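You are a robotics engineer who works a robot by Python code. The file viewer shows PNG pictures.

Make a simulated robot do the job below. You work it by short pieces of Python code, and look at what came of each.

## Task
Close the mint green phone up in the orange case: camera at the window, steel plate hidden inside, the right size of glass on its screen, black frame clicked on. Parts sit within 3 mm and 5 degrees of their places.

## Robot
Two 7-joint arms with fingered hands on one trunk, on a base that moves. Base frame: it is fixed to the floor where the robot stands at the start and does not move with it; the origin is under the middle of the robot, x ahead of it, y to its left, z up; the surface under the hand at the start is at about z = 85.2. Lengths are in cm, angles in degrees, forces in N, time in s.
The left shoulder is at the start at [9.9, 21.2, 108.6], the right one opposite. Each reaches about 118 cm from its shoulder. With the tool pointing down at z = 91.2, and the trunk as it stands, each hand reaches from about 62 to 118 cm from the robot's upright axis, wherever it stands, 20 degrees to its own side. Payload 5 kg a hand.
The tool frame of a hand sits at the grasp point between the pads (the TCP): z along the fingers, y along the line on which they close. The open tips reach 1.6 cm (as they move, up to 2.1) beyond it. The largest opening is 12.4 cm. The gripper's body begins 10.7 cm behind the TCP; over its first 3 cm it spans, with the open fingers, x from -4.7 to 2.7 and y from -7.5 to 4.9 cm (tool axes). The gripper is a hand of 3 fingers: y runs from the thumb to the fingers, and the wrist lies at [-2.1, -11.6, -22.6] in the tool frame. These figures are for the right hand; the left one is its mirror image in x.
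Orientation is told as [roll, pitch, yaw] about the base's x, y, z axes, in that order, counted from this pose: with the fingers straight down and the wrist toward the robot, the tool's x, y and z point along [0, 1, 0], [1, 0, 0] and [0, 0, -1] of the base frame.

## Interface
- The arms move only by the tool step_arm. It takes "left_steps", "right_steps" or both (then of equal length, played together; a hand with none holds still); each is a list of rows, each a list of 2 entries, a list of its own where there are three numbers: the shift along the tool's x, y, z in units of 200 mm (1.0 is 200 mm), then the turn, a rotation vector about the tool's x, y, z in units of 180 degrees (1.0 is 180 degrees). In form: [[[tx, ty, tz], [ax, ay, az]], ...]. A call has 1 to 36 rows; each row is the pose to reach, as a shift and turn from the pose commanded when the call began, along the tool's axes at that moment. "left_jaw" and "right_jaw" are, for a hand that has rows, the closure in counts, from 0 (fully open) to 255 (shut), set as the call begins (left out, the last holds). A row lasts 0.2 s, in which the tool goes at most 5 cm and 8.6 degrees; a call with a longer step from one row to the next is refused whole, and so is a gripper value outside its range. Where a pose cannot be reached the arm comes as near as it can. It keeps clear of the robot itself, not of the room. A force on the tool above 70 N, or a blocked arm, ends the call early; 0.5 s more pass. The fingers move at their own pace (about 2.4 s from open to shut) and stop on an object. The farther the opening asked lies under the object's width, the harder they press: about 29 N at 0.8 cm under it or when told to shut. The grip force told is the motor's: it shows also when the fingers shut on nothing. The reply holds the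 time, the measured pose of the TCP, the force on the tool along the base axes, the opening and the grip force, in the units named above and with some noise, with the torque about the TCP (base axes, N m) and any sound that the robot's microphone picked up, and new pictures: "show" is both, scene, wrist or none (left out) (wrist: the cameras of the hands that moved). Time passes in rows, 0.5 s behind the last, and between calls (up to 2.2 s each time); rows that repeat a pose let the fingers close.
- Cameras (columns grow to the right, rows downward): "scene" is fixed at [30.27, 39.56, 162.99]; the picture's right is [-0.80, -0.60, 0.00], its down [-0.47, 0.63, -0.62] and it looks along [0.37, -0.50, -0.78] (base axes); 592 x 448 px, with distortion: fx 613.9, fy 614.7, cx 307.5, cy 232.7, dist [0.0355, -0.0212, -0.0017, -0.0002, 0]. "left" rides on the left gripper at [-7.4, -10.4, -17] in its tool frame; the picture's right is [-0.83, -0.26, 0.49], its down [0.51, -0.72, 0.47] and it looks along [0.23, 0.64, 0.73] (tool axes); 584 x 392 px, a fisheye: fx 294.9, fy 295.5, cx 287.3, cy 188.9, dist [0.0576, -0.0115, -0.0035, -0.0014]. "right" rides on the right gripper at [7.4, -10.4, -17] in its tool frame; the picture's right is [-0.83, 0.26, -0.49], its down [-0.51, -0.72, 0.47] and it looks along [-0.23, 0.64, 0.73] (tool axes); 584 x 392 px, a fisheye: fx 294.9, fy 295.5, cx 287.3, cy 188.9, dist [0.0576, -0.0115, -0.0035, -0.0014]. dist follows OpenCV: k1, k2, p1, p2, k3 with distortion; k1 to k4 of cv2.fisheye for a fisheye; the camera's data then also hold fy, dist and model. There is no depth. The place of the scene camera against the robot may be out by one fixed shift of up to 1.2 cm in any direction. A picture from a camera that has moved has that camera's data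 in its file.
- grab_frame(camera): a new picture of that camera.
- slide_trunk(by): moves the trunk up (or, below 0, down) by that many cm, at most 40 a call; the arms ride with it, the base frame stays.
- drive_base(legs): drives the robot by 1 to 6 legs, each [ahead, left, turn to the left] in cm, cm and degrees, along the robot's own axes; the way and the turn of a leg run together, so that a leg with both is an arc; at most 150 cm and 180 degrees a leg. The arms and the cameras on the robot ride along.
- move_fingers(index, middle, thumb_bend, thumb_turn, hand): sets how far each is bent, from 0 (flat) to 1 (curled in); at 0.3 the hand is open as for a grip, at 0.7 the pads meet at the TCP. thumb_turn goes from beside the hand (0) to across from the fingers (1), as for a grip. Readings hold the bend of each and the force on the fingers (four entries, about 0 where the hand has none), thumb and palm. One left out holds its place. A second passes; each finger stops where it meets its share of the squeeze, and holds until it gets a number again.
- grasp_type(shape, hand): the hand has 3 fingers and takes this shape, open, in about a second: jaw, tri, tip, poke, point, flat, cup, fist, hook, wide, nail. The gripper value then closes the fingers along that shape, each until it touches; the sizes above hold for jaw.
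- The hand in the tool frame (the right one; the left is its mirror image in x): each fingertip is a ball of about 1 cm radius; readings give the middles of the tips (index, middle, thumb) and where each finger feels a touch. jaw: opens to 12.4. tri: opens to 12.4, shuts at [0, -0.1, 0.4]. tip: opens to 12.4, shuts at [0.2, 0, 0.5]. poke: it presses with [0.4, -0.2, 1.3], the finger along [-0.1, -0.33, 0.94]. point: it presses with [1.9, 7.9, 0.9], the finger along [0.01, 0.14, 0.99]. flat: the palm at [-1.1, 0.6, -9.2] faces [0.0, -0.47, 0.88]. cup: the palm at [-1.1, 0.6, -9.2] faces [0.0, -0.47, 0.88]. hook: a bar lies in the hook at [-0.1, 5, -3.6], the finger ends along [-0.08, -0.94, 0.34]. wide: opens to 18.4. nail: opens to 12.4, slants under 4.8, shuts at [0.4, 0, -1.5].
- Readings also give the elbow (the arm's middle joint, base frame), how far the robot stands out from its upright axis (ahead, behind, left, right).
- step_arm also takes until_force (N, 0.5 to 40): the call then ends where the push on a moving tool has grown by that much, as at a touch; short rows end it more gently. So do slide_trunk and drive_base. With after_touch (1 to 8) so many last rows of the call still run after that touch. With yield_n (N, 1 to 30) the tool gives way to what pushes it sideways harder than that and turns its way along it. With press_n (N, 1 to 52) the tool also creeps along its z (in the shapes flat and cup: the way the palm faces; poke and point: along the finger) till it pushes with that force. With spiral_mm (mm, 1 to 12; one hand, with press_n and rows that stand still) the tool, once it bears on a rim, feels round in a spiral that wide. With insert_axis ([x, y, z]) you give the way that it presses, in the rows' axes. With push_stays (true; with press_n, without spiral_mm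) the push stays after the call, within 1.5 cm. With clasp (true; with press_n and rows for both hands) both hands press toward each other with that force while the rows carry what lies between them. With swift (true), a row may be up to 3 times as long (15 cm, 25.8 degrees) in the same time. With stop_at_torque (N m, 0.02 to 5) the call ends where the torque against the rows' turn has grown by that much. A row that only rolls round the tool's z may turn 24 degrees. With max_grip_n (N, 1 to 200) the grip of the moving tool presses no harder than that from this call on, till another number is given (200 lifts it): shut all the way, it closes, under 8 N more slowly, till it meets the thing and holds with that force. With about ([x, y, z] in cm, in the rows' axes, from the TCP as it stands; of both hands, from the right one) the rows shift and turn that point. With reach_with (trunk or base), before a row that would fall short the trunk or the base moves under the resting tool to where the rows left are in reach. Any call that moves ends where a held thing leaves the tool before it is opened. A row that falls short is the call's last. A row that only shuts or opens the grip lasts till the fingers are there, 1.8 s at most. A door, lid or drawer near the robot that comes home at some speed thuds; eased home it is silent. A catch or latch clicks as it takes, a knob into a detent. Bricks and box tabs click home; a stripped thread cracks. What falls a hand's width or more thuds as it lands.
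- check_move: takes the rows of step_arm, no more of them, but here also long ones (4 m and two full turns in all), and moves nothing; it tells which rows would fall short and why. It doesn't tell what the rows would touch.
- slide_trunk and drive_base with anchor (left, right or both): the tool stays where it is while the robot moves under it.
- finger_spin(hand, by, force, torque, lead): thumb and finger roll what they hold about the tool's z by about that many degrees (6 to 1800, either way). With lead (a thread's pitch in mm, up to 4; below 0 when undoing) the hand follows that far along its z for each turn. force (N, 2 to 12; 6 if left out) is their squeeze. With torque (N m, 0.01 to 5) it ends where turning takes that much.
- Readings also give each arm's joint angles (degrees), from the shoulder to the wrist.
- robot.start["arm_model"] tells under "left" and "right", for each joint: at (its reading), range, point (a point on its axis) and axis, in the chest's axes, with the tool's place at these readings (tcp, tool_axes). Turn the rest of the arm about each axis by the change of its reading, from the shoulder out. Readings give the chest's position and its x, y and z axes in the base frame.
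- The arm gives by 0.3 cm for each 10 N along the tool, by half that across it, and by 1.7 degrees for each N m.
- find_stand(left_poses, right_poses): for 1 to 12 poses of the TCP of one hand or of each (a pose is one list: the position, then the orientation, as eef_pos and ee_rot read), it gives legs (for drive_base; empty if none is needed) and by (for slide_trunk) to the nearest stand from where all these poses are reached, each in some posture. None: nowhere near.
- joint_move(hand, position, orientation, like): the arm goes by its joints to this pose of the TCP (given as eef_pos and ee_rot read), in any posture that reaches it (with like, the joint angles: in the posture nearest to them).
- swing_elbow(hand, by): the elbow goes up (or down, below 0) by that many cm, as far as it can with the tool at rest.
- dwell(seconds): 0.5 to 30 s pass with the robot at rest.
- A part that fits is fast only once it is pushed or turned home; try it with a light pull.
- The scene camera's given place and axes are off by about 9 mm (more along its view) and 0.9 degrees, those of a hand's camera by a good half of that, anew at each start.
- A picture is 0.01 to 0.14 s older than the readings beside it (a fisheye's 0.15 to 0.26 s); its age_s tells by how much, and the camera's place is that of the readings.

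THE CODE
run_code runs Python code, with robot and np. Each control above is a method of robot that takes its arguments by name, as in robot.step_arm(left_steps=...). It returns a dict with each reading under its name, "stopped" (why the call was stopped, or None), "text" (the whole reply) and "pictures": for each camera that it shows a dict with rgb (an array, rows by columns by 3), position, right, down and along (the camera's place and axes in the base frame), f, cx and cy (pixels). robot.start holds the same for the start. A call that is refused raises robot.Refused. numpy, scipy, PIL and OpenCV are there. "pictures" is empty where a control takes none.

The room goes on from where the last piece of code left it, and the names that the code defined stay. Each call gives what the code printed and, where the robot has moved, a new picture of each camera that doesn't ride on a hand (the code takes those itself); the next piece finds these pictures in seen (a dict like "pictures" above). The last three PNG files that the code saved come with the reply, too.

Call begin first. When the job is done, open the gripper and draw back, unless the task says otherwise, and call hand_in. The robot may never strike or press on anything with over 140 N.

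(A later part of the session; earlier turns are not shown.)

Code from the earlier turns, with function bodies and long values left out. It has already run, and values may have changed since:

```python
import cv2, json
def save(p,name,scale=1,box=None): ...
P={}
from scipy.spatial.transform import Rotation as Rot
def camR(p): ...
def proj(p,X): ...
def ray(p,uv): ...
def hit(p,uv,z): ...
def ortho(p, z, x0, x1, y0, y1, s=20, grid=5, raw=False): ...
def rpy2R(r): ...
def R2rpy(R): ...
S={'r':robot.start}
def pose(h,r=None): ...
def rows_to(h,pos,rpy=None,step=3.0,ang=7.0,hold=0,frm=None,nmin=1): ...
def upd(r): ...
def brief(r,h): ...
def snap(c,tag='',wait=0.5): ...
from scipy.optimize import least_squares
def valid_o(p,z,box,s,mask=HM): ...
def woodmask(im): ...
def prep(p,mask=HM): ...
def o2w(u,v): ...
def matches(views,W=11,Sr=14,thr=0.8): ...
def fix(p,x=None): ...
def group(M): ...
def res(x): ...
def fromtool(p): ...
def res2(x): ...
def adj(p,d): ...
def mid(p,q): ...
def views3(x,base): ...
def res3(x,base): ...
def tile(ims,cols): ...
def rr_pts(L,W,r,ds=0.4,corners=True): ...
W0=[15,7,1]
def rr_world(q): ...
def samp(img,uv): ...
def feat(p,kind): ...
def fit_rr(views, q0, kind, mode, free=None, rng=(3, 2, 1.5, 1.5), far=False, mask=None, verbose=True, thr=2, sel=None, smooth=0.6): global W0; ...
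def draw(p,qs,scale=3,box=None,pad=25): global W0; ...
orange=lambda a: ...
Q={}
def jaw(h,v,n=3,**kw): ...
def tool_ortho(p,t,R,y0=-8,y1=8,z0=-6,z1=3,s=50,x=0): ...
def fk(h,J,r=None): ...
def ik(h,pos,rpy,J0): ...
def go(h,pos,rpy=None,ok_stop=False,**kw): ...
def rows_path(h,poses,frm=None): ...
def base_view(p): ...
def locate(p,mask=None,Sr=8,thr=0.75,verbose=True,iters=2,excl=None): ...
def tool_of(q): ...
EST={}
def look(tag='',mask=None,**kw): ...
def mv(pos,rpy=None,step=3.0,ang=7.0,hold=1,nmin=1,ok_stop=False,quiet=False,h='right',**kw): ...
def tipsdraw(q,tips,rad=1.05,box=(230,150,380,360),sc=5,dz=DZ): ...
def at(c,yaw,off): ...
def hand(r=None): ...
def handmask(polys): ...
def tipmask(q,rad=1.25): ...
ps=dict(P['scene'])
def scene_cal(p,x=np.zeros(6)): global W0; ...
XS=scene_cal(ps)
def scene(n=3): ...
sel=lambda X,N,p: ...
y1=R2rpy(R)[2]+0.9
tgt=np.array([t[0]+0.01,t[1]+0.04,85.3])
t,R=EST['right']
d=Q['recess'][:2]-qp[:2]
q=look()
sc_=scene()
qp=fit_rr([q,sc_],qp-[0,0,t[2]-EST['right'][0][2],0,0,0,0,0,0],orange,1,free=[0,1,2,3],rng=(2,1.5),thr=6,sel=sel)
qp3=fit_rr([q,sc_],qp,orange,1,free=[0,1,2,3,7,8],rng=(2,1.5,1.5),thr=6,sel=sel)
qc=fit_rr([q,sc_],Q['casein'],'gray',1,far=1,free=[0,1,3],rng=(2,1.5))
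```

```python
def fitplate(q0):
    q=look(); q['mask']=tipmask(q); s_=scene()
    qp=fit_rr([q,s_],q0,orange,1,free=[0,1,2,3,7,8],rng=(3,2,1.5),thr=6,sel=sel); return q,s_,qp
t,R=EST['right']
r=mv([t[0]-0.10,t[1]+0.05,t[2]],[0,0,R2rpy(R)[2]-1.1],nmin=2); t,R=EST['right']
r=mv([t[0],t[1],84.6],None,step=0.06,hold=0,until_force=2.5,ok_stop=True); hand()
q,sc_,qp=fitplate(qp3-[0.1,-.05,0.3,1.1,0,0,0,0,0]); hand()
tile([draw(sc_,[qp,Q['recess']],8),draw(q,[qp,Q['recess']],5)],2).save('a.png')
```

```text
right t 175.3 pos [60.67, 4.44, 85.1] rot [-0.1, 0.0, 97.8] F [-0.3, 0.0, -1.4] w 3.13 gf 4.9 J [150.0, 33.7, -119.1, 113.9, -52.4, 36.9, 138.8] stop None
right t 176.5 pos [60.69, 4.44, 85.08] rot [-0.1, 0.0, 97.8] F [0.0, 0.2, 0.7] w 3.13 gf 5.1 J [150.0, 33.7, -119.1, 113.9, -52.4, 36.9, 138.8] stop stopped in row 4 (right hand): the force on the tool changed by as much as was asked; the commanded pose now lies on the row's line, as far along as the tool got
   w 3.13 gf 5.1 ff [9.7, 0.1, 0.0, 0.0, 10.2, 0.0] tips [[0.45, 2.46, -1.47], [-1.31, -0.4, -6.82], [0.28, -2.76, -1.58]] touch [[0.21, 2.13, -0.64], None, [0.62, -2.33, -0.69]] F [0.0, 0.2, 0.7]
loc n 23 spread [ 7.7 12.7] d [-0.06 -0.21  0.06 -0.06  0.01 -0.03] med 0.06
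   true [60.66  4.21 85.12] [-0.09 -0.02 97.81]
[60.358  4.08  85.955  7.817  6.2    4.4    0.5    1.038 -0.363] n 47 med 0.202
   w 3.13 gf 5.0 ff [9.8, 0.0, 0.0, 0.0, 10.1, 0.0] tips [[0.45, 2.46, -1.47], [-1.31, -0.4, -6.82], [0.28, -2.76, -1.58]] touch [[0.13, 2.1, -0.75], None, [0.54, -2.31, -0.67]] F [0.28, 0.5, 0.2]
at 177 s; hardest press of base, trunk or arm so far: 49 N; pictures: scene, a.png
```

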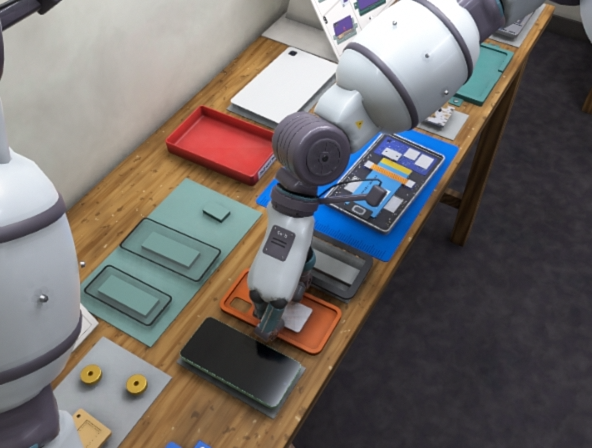

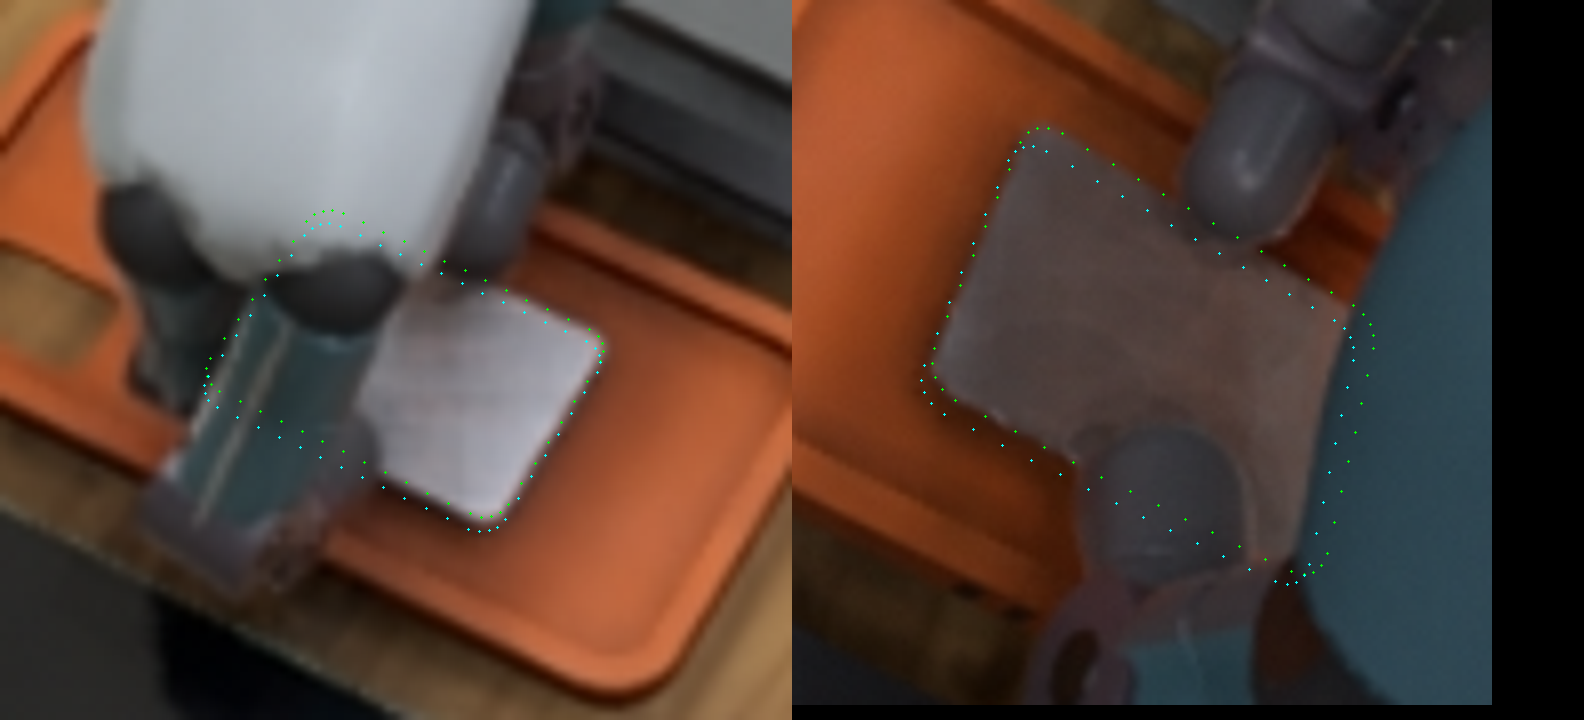

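```python
t,R=EST['right']
r=mv([t[0]+0.04,t[1],t[2]-0.15],None,nmin=2,hold=4); hand()
q,sc_,qp=fitplate(qp-[0,0,0.1,0,0,0,0,0,0]); hand()
```

```text
right t 178.3 pos [60.71, 4.45, 85.02] rot [-0.2, 0.2, 97.8] F [0.7, -0.5, 4.0] w 3.14 gf 4.9 J [150.1, 33.5, -119.2, 113.9, -52.5, 36.9, 139.0] stop None
   w 3.14 gf 4.9 ff [10.3, 0.0, 0.0, 0.0, 13.6, 0.0] tips [[0.45, 2.46, -1.47], [-1.31, -0.4, -6.82], [0.28, -2.76, -1.58]] touch [[0.19, 2.11, -0.65], None, [0.52, -2.69, -0.69]] F [0.06, -0.76, 4.11]
loc n 22 spread [ 6.7 11.9] d [-0.07 -0.16  0.05 -0.06  0.02 -0.08] med 0.07
   true [60.66  4.25 85.06] [-0.14  0.2  97.8 ]
[60.355  4.096 85.978  7.725  6.2    4.4    0.5    0.446 -1.462] n 47 med 0.192
   w 3.14 gf 5.0 ff [10.3, 0.1, 0.0, 0.1, 13.6, 0.0] tips [[0.45, 2.46, -1.47], [-1.31, -0.4, -6.82], [0.28, -2.76, -1.58]] touch [[0.2, 2.15, -0.7], None, [0.45, -2.72, -0.65]] F [0.67, -0.59, 3.64]
at 179 s; hardest press of base, trunk or arm so far: 49 N; pictures: scene
```

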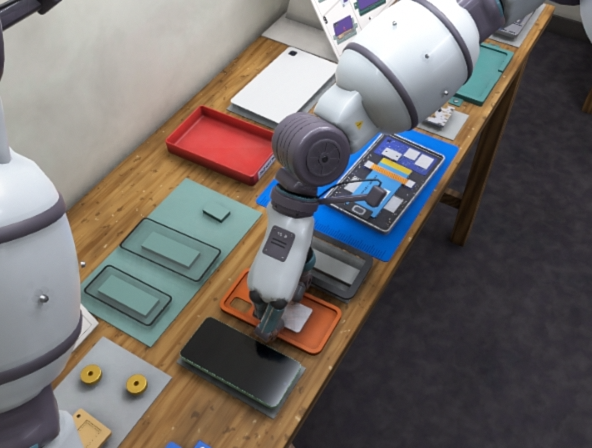

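```python
t,R=EST['right']
r=mv([t[0]+0.05,t[1],t[2]+0.27],None,nmin=2,hold=3); hand()
q,sc_,qp=fitplate(qp+[0,0,0.15,0,0,0,0,0,0])
r=jaw('right',163,6); hand()
t,R=EST['right']; mv(t+[0,0,1.5],step=0.5); mv(t+[5,0,7],step=2)
q=look(); sc_=scene()
qp=fit_rr([q,sc_],[60.42,4.1,85.5,8,6.2,4.4,0.5],orange,1,free=[0,1,2,3],rng=(4,3,2,1.5),thr=6)
qc=fit_rr([q,sc_],Q['casein'],'gray',1,far=1,free=[0,1,3],rng=(2,1.5))
tile([draw(sc_,[qp,qc],5),draw(q,[qp,qc],4)],2).save('a.png')
```

```text
right t 179.9 pos [60.86, 4.33, 85.16] rot [-0.1, -0.1, 97.9] F [0.1, 0.3, -0.3] w 3.1 gf 5.3 J [150.0, 33.8, -119.0, 113.9, -52.3, 37.0, 138.7] stop None
   w 3.1 gf 5.3 ff [9.9, 0.0, 0.0, 0.1, 9.9, 0.0] tips [[0.45, 2.46, -1.47], [-1.31, -0.4, -6.82], [0.28, -2.76, -1.58]] touch [[0.22, 2.05, -0.55], None, [0.6, -2.32, -0.69]] F [-0.11, -0.08, 0.05]
loc n 23 spread [ 7.6 12. ] d [-0.05 -0.13  0.02 -0.07 -0.01  0.06] med 0.05
   true [60.75  4.16 85.14] [-0.09 -0.08 97.91]
[60.443  3.972 86.039  7.462  6.2    4.4    0.5    0.552 -0.211] n 47 med 0.193
   w 4.65 gf 0.1 ff [3.4, 0.1, 0.0, 0.0, 3.2, 0.0] tips [[0.32, 3.3, -1.48], [-1.28, -0.32, -5.72], [0.21, -3.23, -1.71]] touch [[0.74, 3.83, -0.56], None, [0.32, -3.47, -0.58]] F [0.46, -0.79, 1.44]
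right t 183.6 pos [60.7, 4.25, 86.63] rot [-0.1, -0.2, 97.9] F [-0.5, 0.2, -1.0] w 4.55 gf 0.0 J [150.9, 34.1, -118.3, 113.9, -51.5, 38.2, 138.9] stop None
right t 184.8 pos [65.74, 4.43, 92.04] rot [0.0, -0.2, 98.0] F [0.8, 0.2, 1.0] w 4.43 gf 0.0 J [151.0, 33.2, -113.4, 105.4, -46.1, 46.6, 134.7] stop None
loc n 118 spread [18.6  8.6] d [-0.04 -0.09  0.02 -0.04 -0.    0.06] med 0.06
   true [65.69  4.25 92.08] [-0.11 -0.11 97.98]
[60.403  4.236 85.426  8.559  6.2    4.4    0.5    0.     0.   ] n 108 med 0.204
[61.576  4.561 85.939  7.349 15.659  7.302  0.899  0.     0.   ] n 103 med 0.071
at 185 s; hardest press of base, trunk or arm so far: 49 N; pictures: scene, a.png
```

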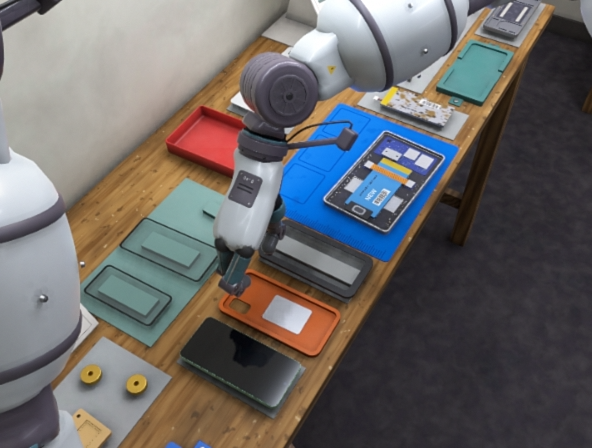

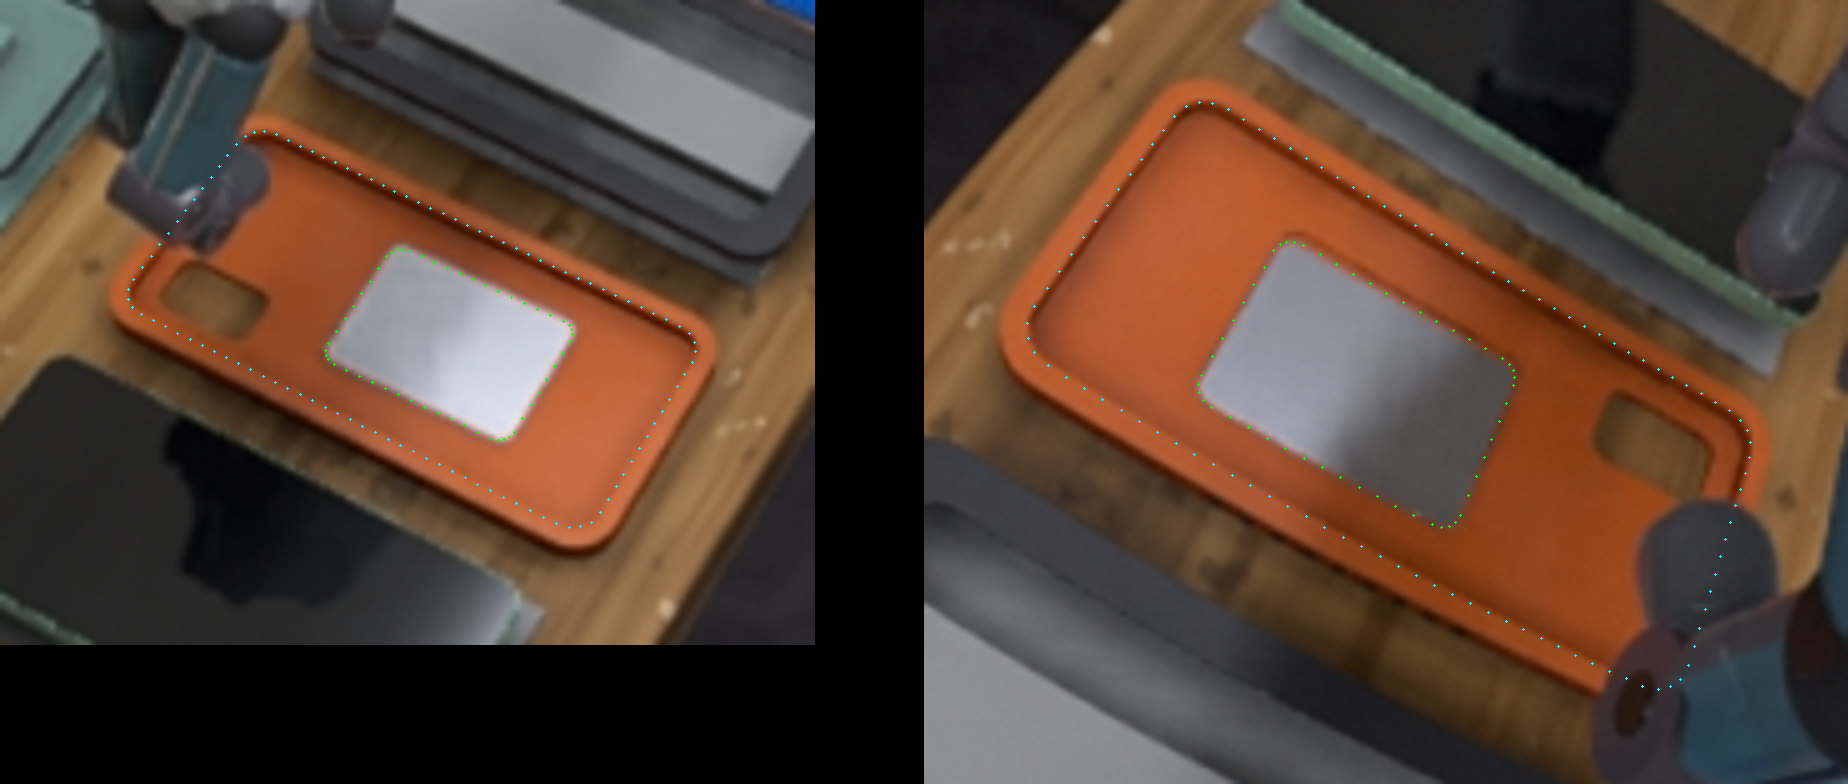

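```python
Q['casein']=qc.copy(); Q['plate_now']=qp.copy()
mv([62,-4,97],[0,0,97.5])
r=upd(robot.grasp_type(shape='flat',hand='right')); upd(robot.dwell(seconds=1.5)); hand(); print(S['r']['right_bend'])
q=look(); save(q,'a.png',2)
```

```text
right t 186.9 pos [61.91, -3.99, 96.87] rot [-0.1, 0.0, 97.4] F [-0.1, 0.4, -0.6] w 4.43 gf 0.1 J [154.1, 45.1, -110.2, 112.7, -47.2, 53.8, 135.8] stop None
   w 11.89 gf 0.0 ff [0.0, 0.0, 0.1, 0.0, 0.0, 0.0] tips [[1.58, 11.83, -3.0], [-1.49, 13.14, -2.44], [5.06, 6.85, -5.83]] touch None F [-0.11, -0.06, 0.04]
[0.01, 0.0, 0.7, 0.0]
loc n 100 spread [18.1  8.4] d [ 0.04 -0.05 -0.08 -0.07 -0.02  0.01] med 0.07
   true [61.94 -4.07 96.89] [-0.07  0.02 97.46]
at 190 s; hardest press of base, trunk or arm so far: 49 N; pictures: scene, a.png
```

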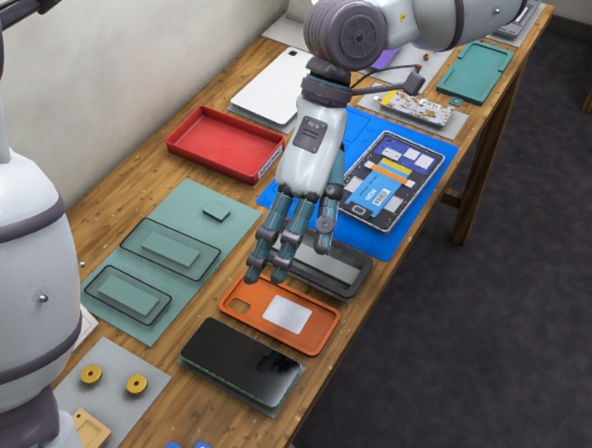

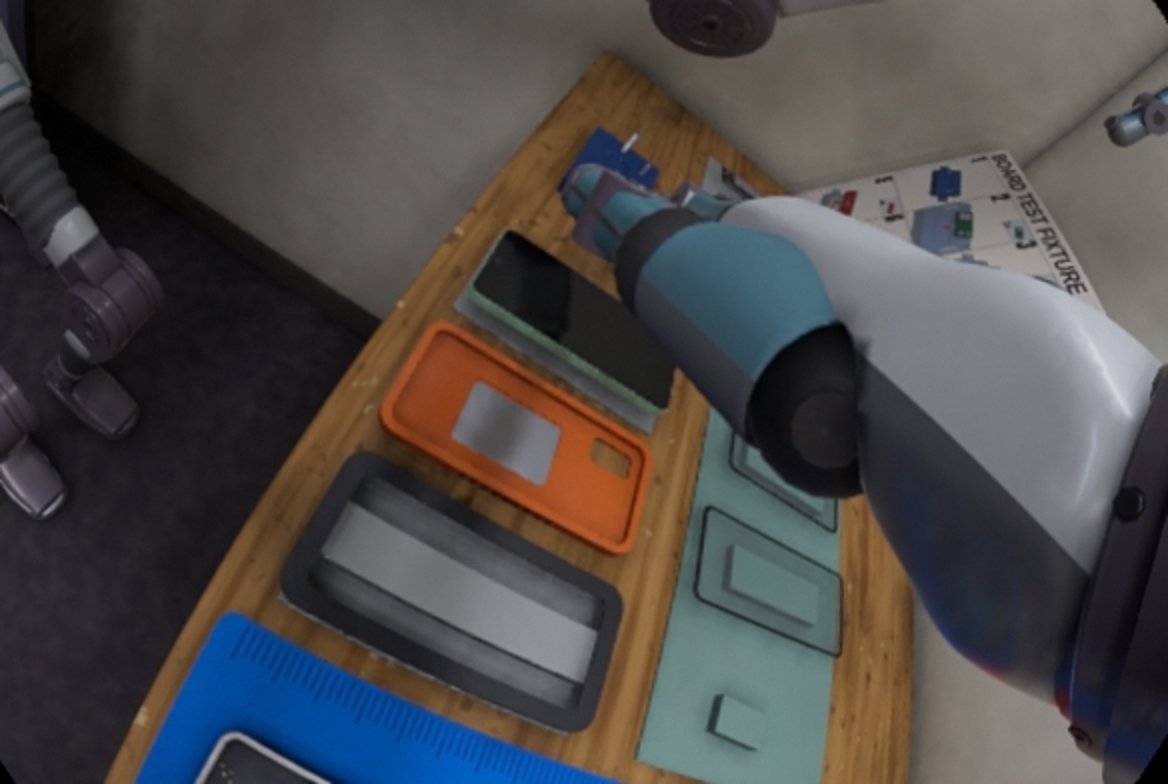

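```python
mt_=np.array(S['r']['right_fingertips'][1]); yy=98.0
tp=at([60.1,4.1,86.2],yy,mt_); print(tp)
mv(tp+[0,0,4],[0,0,yy]); mv(tp+[0,0,0.6],[0,0,yy],step=0.8)
q=look(); save(q,'b.png',2)
r=mv(tp-[0,0,0.4],[0,0,yy],step=0.06,hold=0,until_force=2.2,ok_stop=True)
q=look(); hand(); sc_=scene()
tile([draw(sc_,[qp,qc],5),draw(q,[qp,qc],4)],2).save('a.png')
```

```text
[60.45323512 -9.11949034 83.76      ]
right t 191.0 pos [60.46, -8.85, 88.0] rot [-0.2, -0.3, 97.9] F [0.5, -1.4, -0.4] w 11.89 gf 0.1 J [148.3, 51.3, -113.9, 117.0, -53.2, 50.2, 131.3] stop None
right t 192.5 pos [60.57, -8.95, 84.63] rot [0.0, 0.0, 97.9] F [0.3, -0.6, 0.6] w 11.89 gf 0.0 J [147.9, 50.8, -116.7, 117.2, -54.1, 47.4, 130.1] stop None
loc n 34 spread [10.5 19.1] d [-0.01 -0.08  0.02  0.03 -0.02  0.01] med 0.18
   true [60.55 -9.02 84.59] [-0.09 -0.04 97.89]
right t 197.7 pos [60.31, -9.05, 83.52] rot [0.1, -0.5, 97.8] F [0.1, 0.3, 1.9] w 11.89 gf 0.1 J [146.9, 51.1, -116.8, 117.4, -54.5, 46.7, 129.7] stop stopped in row 21 (right hand): the force on the tool changed by as much as was asked; the commanded pose now lies on the row's line, as far along as the tool got
loc n 27 spread [10.4 18. ] d [-0.02 -0.01  0.05 -0.   -0.02 -0.08] med 0.11
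   true [60.33 -9.08 83.62] [-0.   -0.41 97.72]
   w 11.89 gf 0.0 ff [0.1, 1.9, 0.0, 0.1, 0.0, 0.0] tips [[1.58, 11.83, -3.0], [-1.52, 13.05, -2.44], [5.06, 6.85, -5.83]] touch [None, [-1.47, 13.18, -1.55], None] F [0.36, 0.18, 1.48]
at 198 s; hardest press of base, trunk or arm so far: 49 N; pictures: scene, b.png, a.png
```

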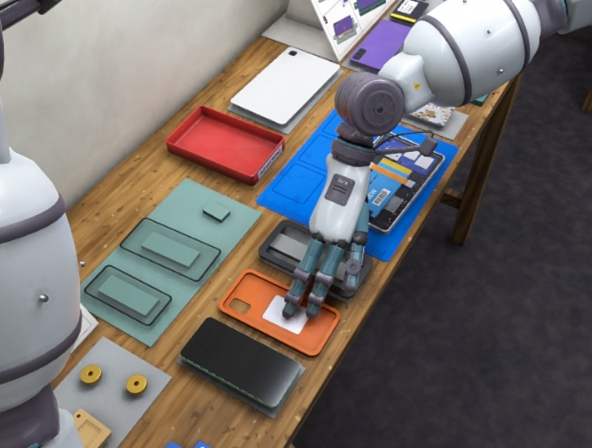

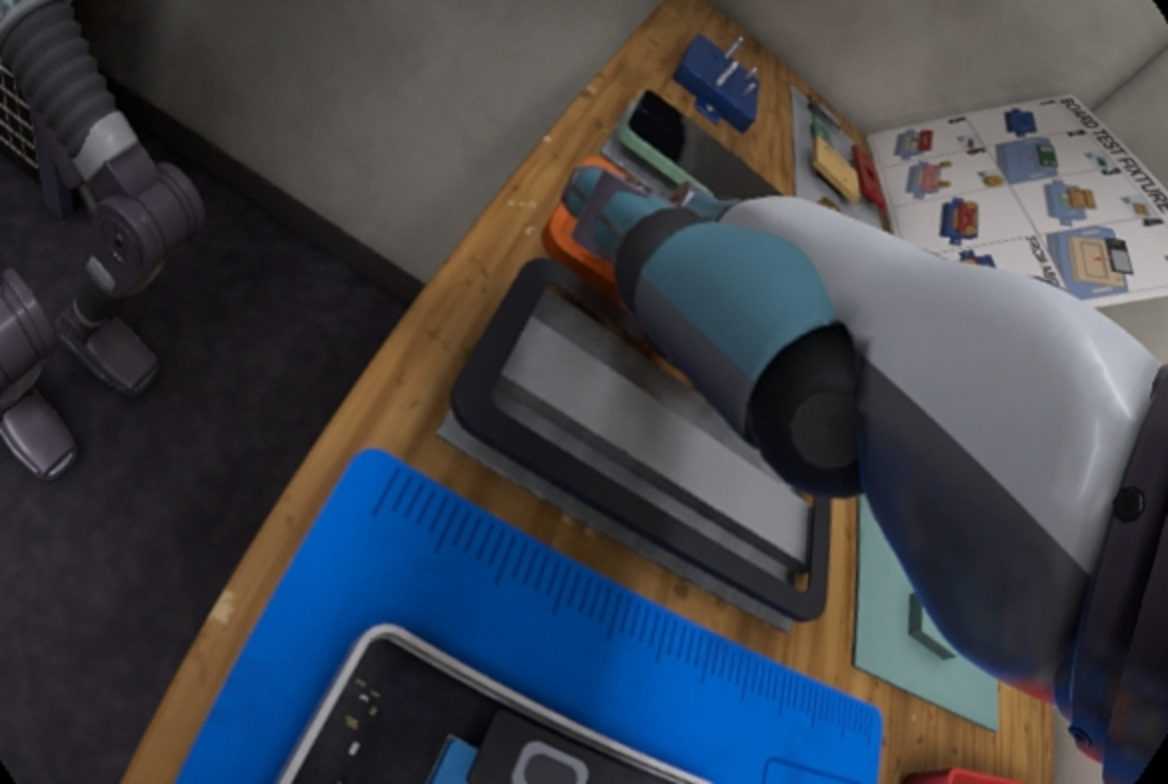

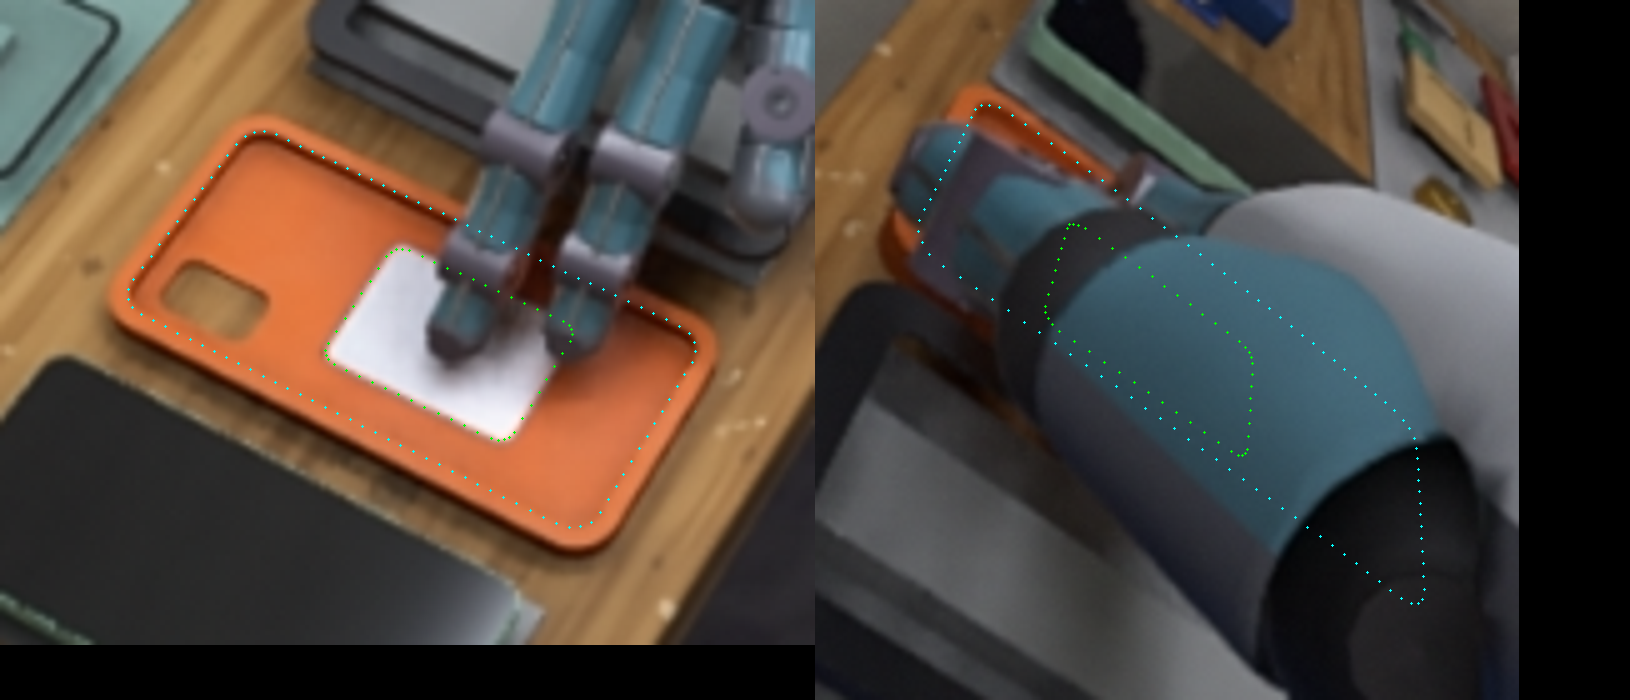

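```python
def rel(a,b):
    c,s_=np.cos(np.radians(b[3])),np.sin(np.radians(b[3])); d=a[:2]-b[:2]
    return np.array([c*d[0]+s_*d[1],-s_*d[0]+c*d[1],a[3]-b[3]])
def meas_plate():
    global qp,qc
    s_=scene()
    nf=lambda X,N,p:~((X[:,0]<61.8)&(X[:,0]>56.3)&(X[:,1]<4.3))
    qp=fit_rr([s_],qp,orange,1,free=[0,1,3],rng=(3,2,1.5),thr=6,sel=nf,verbose=False)
    qc=fit_rr([s_],qc,'gray',1,far=1,free=[0,1,3],rng=(2,1.5),sel=nf,verbose=False)
    print('plate',qp[:4].round(2),'case',qc[:4].round(2),'rel',rel(qp,qc).round(2)); return s_
meas_plate()
for k in range(2):
    t,R=EST['right']; mv(t+[-0.012,0.1,0],None,nmin=2,hold=3,quiet=True); hand(); sc_=meas_plate()
draw(sc_,[qp,qc],6).save('a.png')
```

```text
plate [60.39  4.24 85.43  8.3 ] case [61.57  4.56 85.94  7.37] rel [-1.2  -0.16  0.93]
   w 11.89 gf 0.1 ff [0.0, 1.6, 0.0, 0.1, 0.0, 0.1] tips [[1.58, 11.83, -3.0], [-1.52, 13.05, -2.44], [5.06, 6.85, -5.83]] touch [None, [-1.52, 13.13, -1.61], None] F [0.12, -0.25, 2.13]
plate [60.39  4.24 85.43  8.39] case [61.57  4.56 85.94  7.35] rel [-1.21 -0.17  1.03]
   w 11.89 gf 0.0 ff [0.0, 2.4, 0.0, 0.1, 0.0, 0.1] tips [[1.58, 11.83, -3.0], [-1.52, 13.05, -2.44], [5.06, 6.85, -5.83]] touch [None, [-1.55, 13.05, -1.62], None] F [-0.18, -0.34, 2.7]
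plate [60.4   4.25 85.43  8.36] case [61.57  4.56 85.94  7.35] rel [-1.2  -0.16  1.01]
at 201 s; hardest press of base, trunk or arm so far: 49 N; pictures: scene, a.png
```

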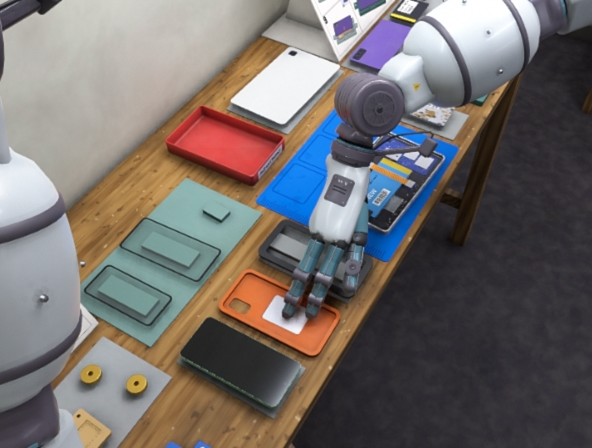

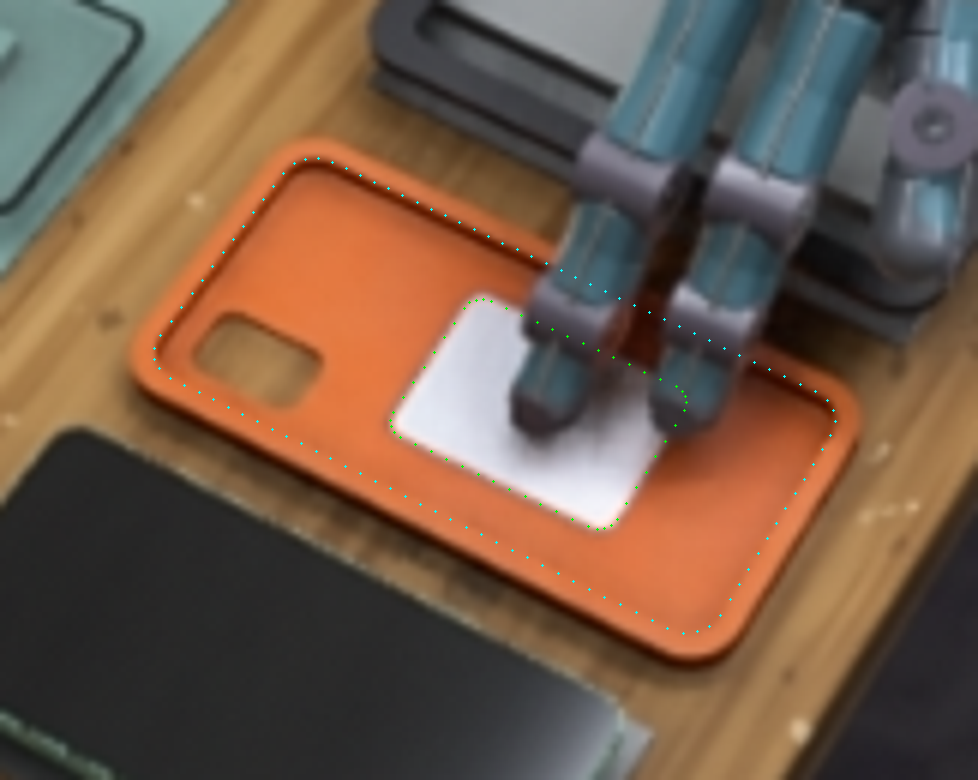

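```python
for k in range(4):
    t,R=EST['right']; r=mv(t+[-0.012,0.1,0.0],None,nmin=2,hold=3); hand(); sc_=meas_plate()
    if rel(qp,qc)[1]>-0.05: break
draw(sc_,[qp,qc],6).save('a.png')
```

```text
right t 201.7 pos [60.47, -8.79, 83.57] rot [0.1, -0.5, 97.9] F [-0.2, -0.6, 3.1] w 11.89 gf 0.1 J [146.7, 50.9, -116.7, 117.2, -54.4, 46.6, 129.6] stop None
   w 11.89 gf 0.1 ff [0.0, 2.3, 0.0, 0.0, 0.0, 0.1] tips [[1.58, 11.83, -3.0], [-1.52, 13.05, -2.44], [5.06, 6.85, -5.83]] touch [None, [-1.5, 13.05, -1.58], None] F [-0.36, -0.73, 2.76]
plate [60.41  4.26 85.43  8.39] case [61.58  4.56 85.94  7.32] rel [-1.2  -0.15  1.06]
right t 202.8 pos [60.34, -8.77, 83.66] rot [0.2, -0.5, 97.8] F [-0.3, -0.7, 1.5] w 11.89 gf 0.0 J [146.9, 50.8, -116.7, 117.4, -54.5, 46.5, 130.0] stop None
   w 11.89 gf 0.0 ff [0.0, 2.4, 0.0, 0.1, 0.0, 0.0] tips [[1.58, 11.83, -3.0], [-1.49, 13.12, -2.26], [5.06, 6.85, -5.83]] touch [None, [-1.55, 13.0, -1.46], None] F [0.68, -0.57, 2.4]
plate [60.4   4.26 85.43  8.28] case [61.58  4.57 85.94  7.33] rel [-1.21 -0.15  0.95]
right t 203.9 pos [60.38, -8.56, 83.7] rot [0.1, -0.3, 97.9] F [0.0, 0.2, 1.9] w 11.89 gf 0.0 J [146.9, 50.5, -116.8, 117.3, -54.7, 46.6, 130.1] stop None
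   w 11.89 gf 0.0 ff [0.1, 2.0, 0.1, 0.0, 0.0, 0.1] tips [[1.58, 11.83, -3.0], [-1.46, 13.08, -2.39], [5.06, 6.85, -5.83]] touch [None, [-1.53, 13.07, -1.6], None] F [-0.24, 0.34, 1.41]
plate [60.41  4.26 85.43  8.28] case [61.57  4.57 85.94  7.31] rel [-1.19 -0.16  0.97]
right t 205.2 pos [60.33, -8.57, 83.59] rot [0.2, -0.4, 97.9] F [0.2, 0.0, 2.1] w 11.89 gf 0.1 J [146.7, 50.5, -116.7, 117.3, -54.6, 46.4, 130.1] stop None
   w 11.89 gf 0.1 ff [0.0, 2.5, 0.1, 0.0, 0.0, 0.1] tips [[1.58, 11.83, -3.0], [-1.46, 13.08, -2.39], [5.06, 6.85, -5.83]] touch [None, [-1.49, 13.02, -1.62], None] F [-0.15, -0.7, 2.82]
plate [60.42  4.27 85.43  8.23] case [61.58  4.57 85.94  7.31] rel [-1.19 -0.15  0.92]
at 205 s; hardest press of base, trunk or arm so far: 49 N; pictures: scene, a.png
```

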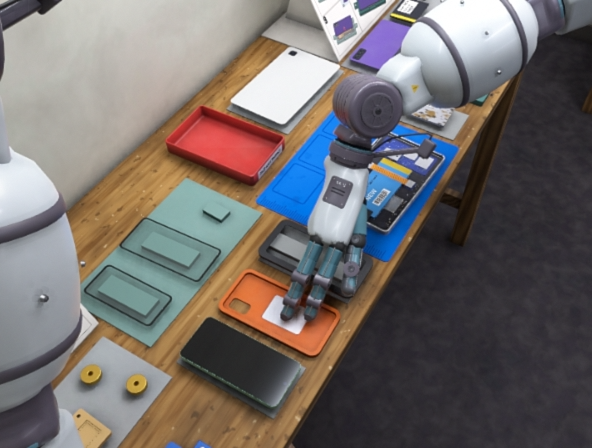

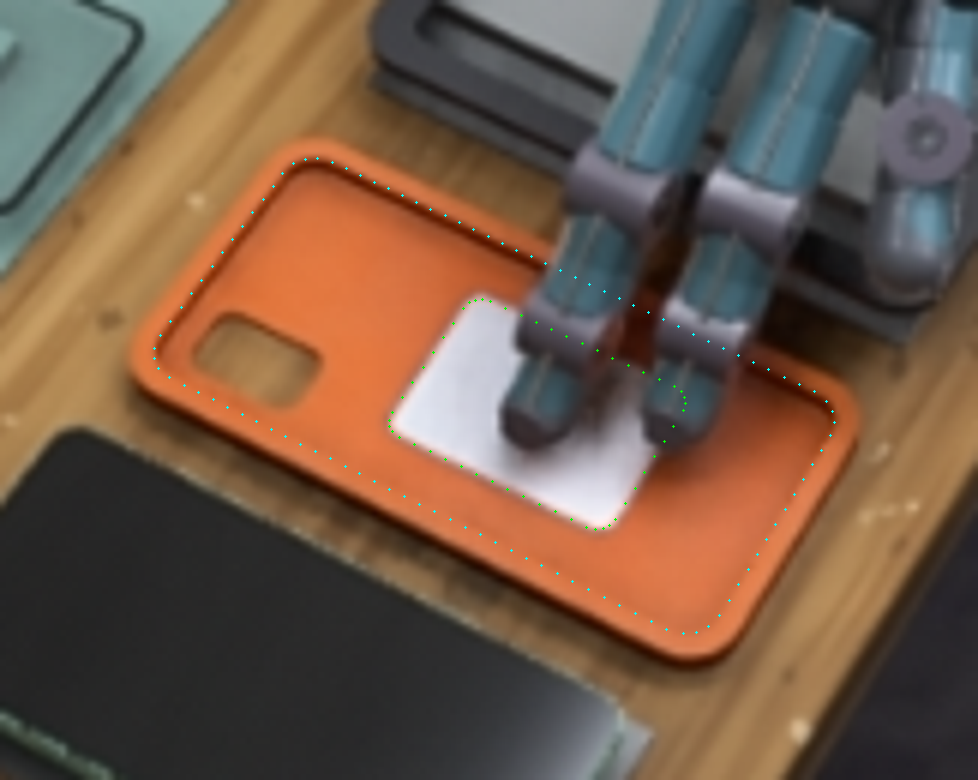

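```python
t,R=EST['right']; mv(t+[0,0,2],step=0.7); mv([63,-3,94],[0,0,98])
upd(robot.grasp_type(shape='jaw',hand='right')); upd(robot.dwell(seconds=1))
PV=[]
for pos,y in [([64,-2,90.5],98),([63,12,92],110),([68,8,91],135)]:
    mv([pos[0],pos[1],max(pos[2],EST['right'][0][2])],[0,0,y],quiet=True); mv(pos,[0,0,y]); PV.append(look())
a=fit_rr(PV,qp,orange,1,free=[0,1,2,3,4,5,7,8],rng=(3,2,1.5),thr=6)
b=fit_rr(PV,qc,'gray',1,far=1,free=[0,1,2,3],rng=(2,1.5)); print(rel(a,b))
tile([ortho(v,85.45,55,66,0,9,60,grid=0) for v in PV],3).save('a.png')
```

```text
right t 206.5 pos [60.31, -8.49, 85.55] rot [0.1, 0.1, 97.8] F [-0.1, -0.3, 0.2] w 11.89 gf 0.0 J [148.3, 50.5, -115.9, 117.5, -54.0, 48.0, 131.3] stop None
right t 208.1 pos [62.94, -2.92, 93.81] rot [0.1, 0.6, 98.2] F [-0.1, -0.1, 0.1] w 11.89 gf 0.1 J [151.7, 43.1, -110.9, 111.5, -48.9, 52.2, 135.0] stop None
right t 211.6 pos [64.13, -2.02, 90.39] rot [0.1, 0.6, 98.2] F [0.4, 0.2, 0.5] w 11.84 gf 0.0 J [148.7, 41.4, -111.6, 110.1, -50.7, 50.1, 134.2] stop None
loc n 84 spread [17.  12.1] d [-0.04 -0.04 -0.06 -0.01 -0.02 -0.03] med 0.09
   true [64.06 -2.1  90.41] [ 0.06  0.6  98.2 ]
right t 214.4 pos [62.99, 12.22, 91.86] rot [0.2, 0.2, 109.9] F [-0.1, 0.2, -0.4] w 11.84 gf 0.0 J [146.3, 25.0, -106.1, 101.6, -46.3, 52.1, 130.7] stop None
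loc n 54 spread [16.1  1.2] d [ 0.01 -0.1  -0.09 -0.07 -0.02  0.01] med 0.05
   true [63.   12.   91.78] [  0.19   0.24 109.95]
right t 216.9 pos [68.12, 8.14, 91.12] rot [-0.3, -0.3, 134.9] F [0.1, 0.5, -0.1] w 11.84 gf 0.1 J [139.4, 22.5, -100.9, 87.3, -41.3, 74.7, 101.1] stop None
loc n 14 spread [9.7 9.8] d [-0.03 -0.07 -0.07 -0.07 -0.02  0.12] med 0.14
   true [67.98  8.02 91.12] [ -0.28  -0.29 135.07]
[60.396  4.249 85.477  8.281  6.156  4.372  0.5   -0.82   0.101] n 162 med 0.108
[61.553  4.592 85.91   7.16  15.659  7.302  0.899  0.     0.   ] n 153 med 0.098
[-1.19100993 -0.19605933  1.12073043]
at 217 s; hardest press of base, trunk or arm so far: 49 N; pictures: scene, a.png
```

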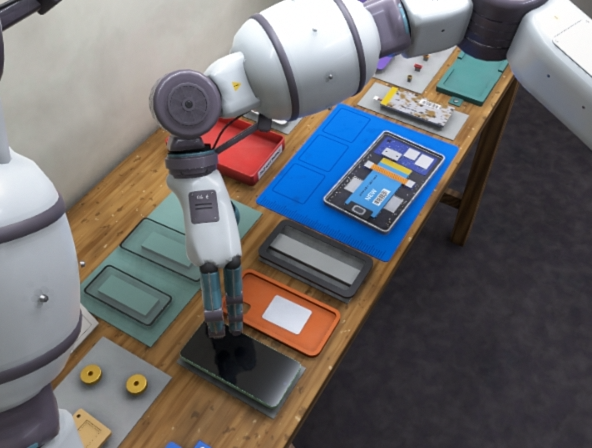

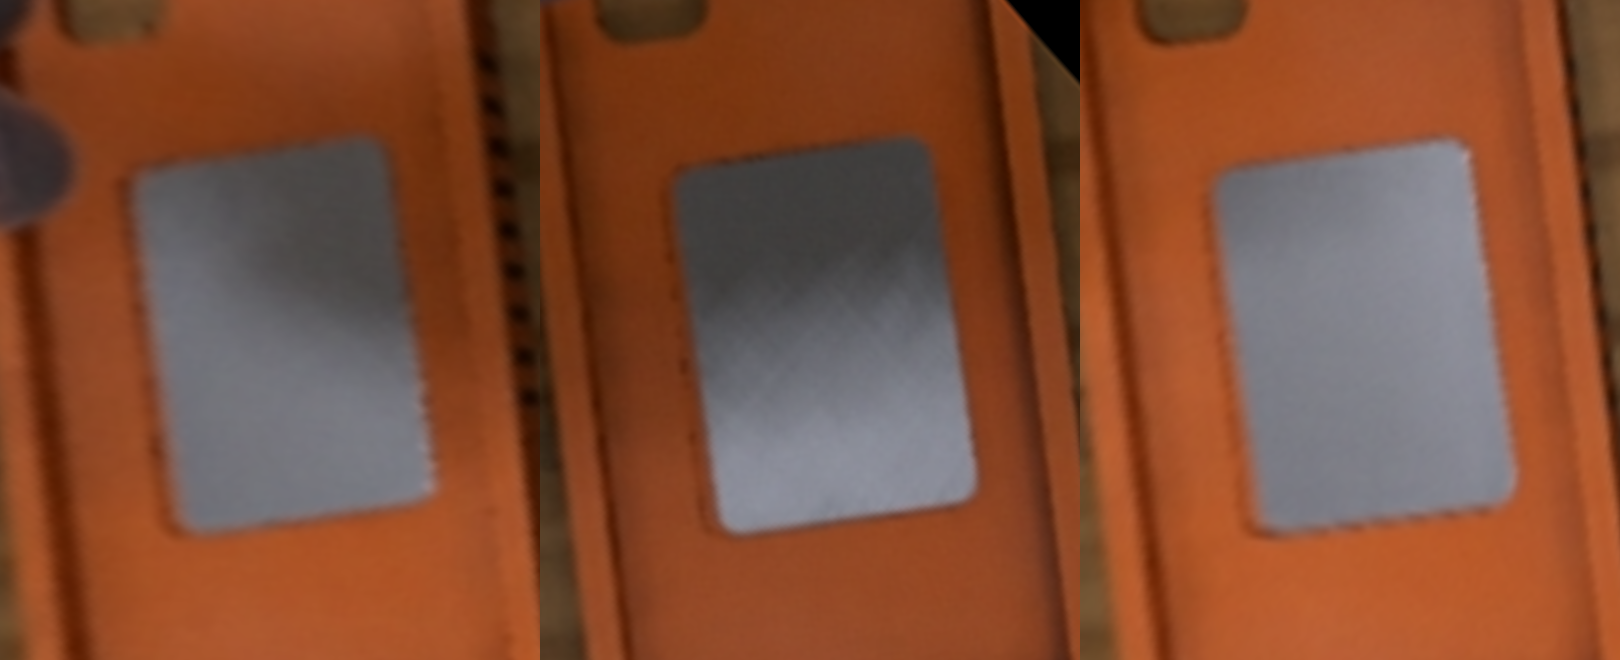

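```python
qp=a.copy(); qp[4:6]=[6.2,4.4]; qc=b.copy(); qc[2]=85.939
mv([62,6,93],[0,0,97.5]); jaw('right',60,5); hand()
Rn=Rot.from_euler('z',7.5,degrees=True).as_matrix()@Rot.from_euler('x',15,degrees=True).as_matrix()@rpy2R([0,0,90])
def casept(x,y,z,qc_=None):
    c=qc if qc_ is None else qc_; a_=np.radians(c[3]); return np.array([c[0]+np.cos(a_)*x-np.sin(a_)*y,c[1]+np.sin(a_)*x+np.cos(a_)*y,z])
nail=np.array([0,-6.35,1.7])
tp=casept(-1.9,-2.85,85.23)-Rn@nail; print(tp,R2rpy(Rn))
for t_ in S['r']['right_fingertips']: print((tp+Rn@np.array(t_)).round(2))
mv(tp+[0,0,3],R2rpy(Rn)); q=look()
mv(tp+[0,0,0.8],R2rpy(Rn),step=0.8); q=look(); sc_=scene()
tile([draw(sc_,[qp,qc],5),draw(q,[qp,qc],4)],2).save('a.png')
```

```text
right t 219.2 pos [61.96, 6.16, 93.08] rot [0.0, 0.3, 97.4] F [1.4, -0.2, -0.5] w 11.84 gf 0.1 J [151.9, 33.4, -110.6, 110.5, -50.6, 45.8, 143.1] stop None
   w 9.39 gf 0.0 ff [0.0, 0.1, 0.0, 0.0, 0.0, 0.0] tips [[0.81, 5.76, 0.47], [-1.59, 5.69, 0.59], [-0.07, -5.92, 0.28]] touch None F [-0.15, 0.03, 0.0]
[59.27976995  7.17191895 88.51557484] [  0.  -15.   97.5]
[57.73 12.7  89.55]
[60.12 12.98 89.42]
[60.09  1.58 86.71]
right t 222.2 pos [59.28, 7.31, 91.49] rot [-0.2, -14.9, 97.6] F [0.5, 1.4, -0.2] w 9.39 gf 0.1 J [142.5, 40.8, -105.4, 116.0, -47.4, 36.1, 135.6] stop None
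loc n 56 spread [19.2  4.9] d [-0.01 -0.03 -0.02  0.01  0.05  0.02] med 0.05
   true [59.31  7.21 91.51] [ -0.09 -14.96  97.56]
right t 223.7 pos [59.3, 7.25, 89.27] rot [-0.2, -14.9, 97.7] F [-0.1, 0.5, -0.1] w 9.39 gf 0.1 J [141.0, 40.7, -106.4, 116.2, -48.7, 34.8, 134.8] stop None
loc n 30 spread [19.3  7.6] d [-0.06  0.01 -0.05 -0.02 -0.   -0.07] med 0.11
   true [59.19  7.2  89.3 ] [ -0.12 -14.92  97.55]
at 224 s; hardest press of base, trunk or arm so far: 49 N; pictures: scene, a.png
```

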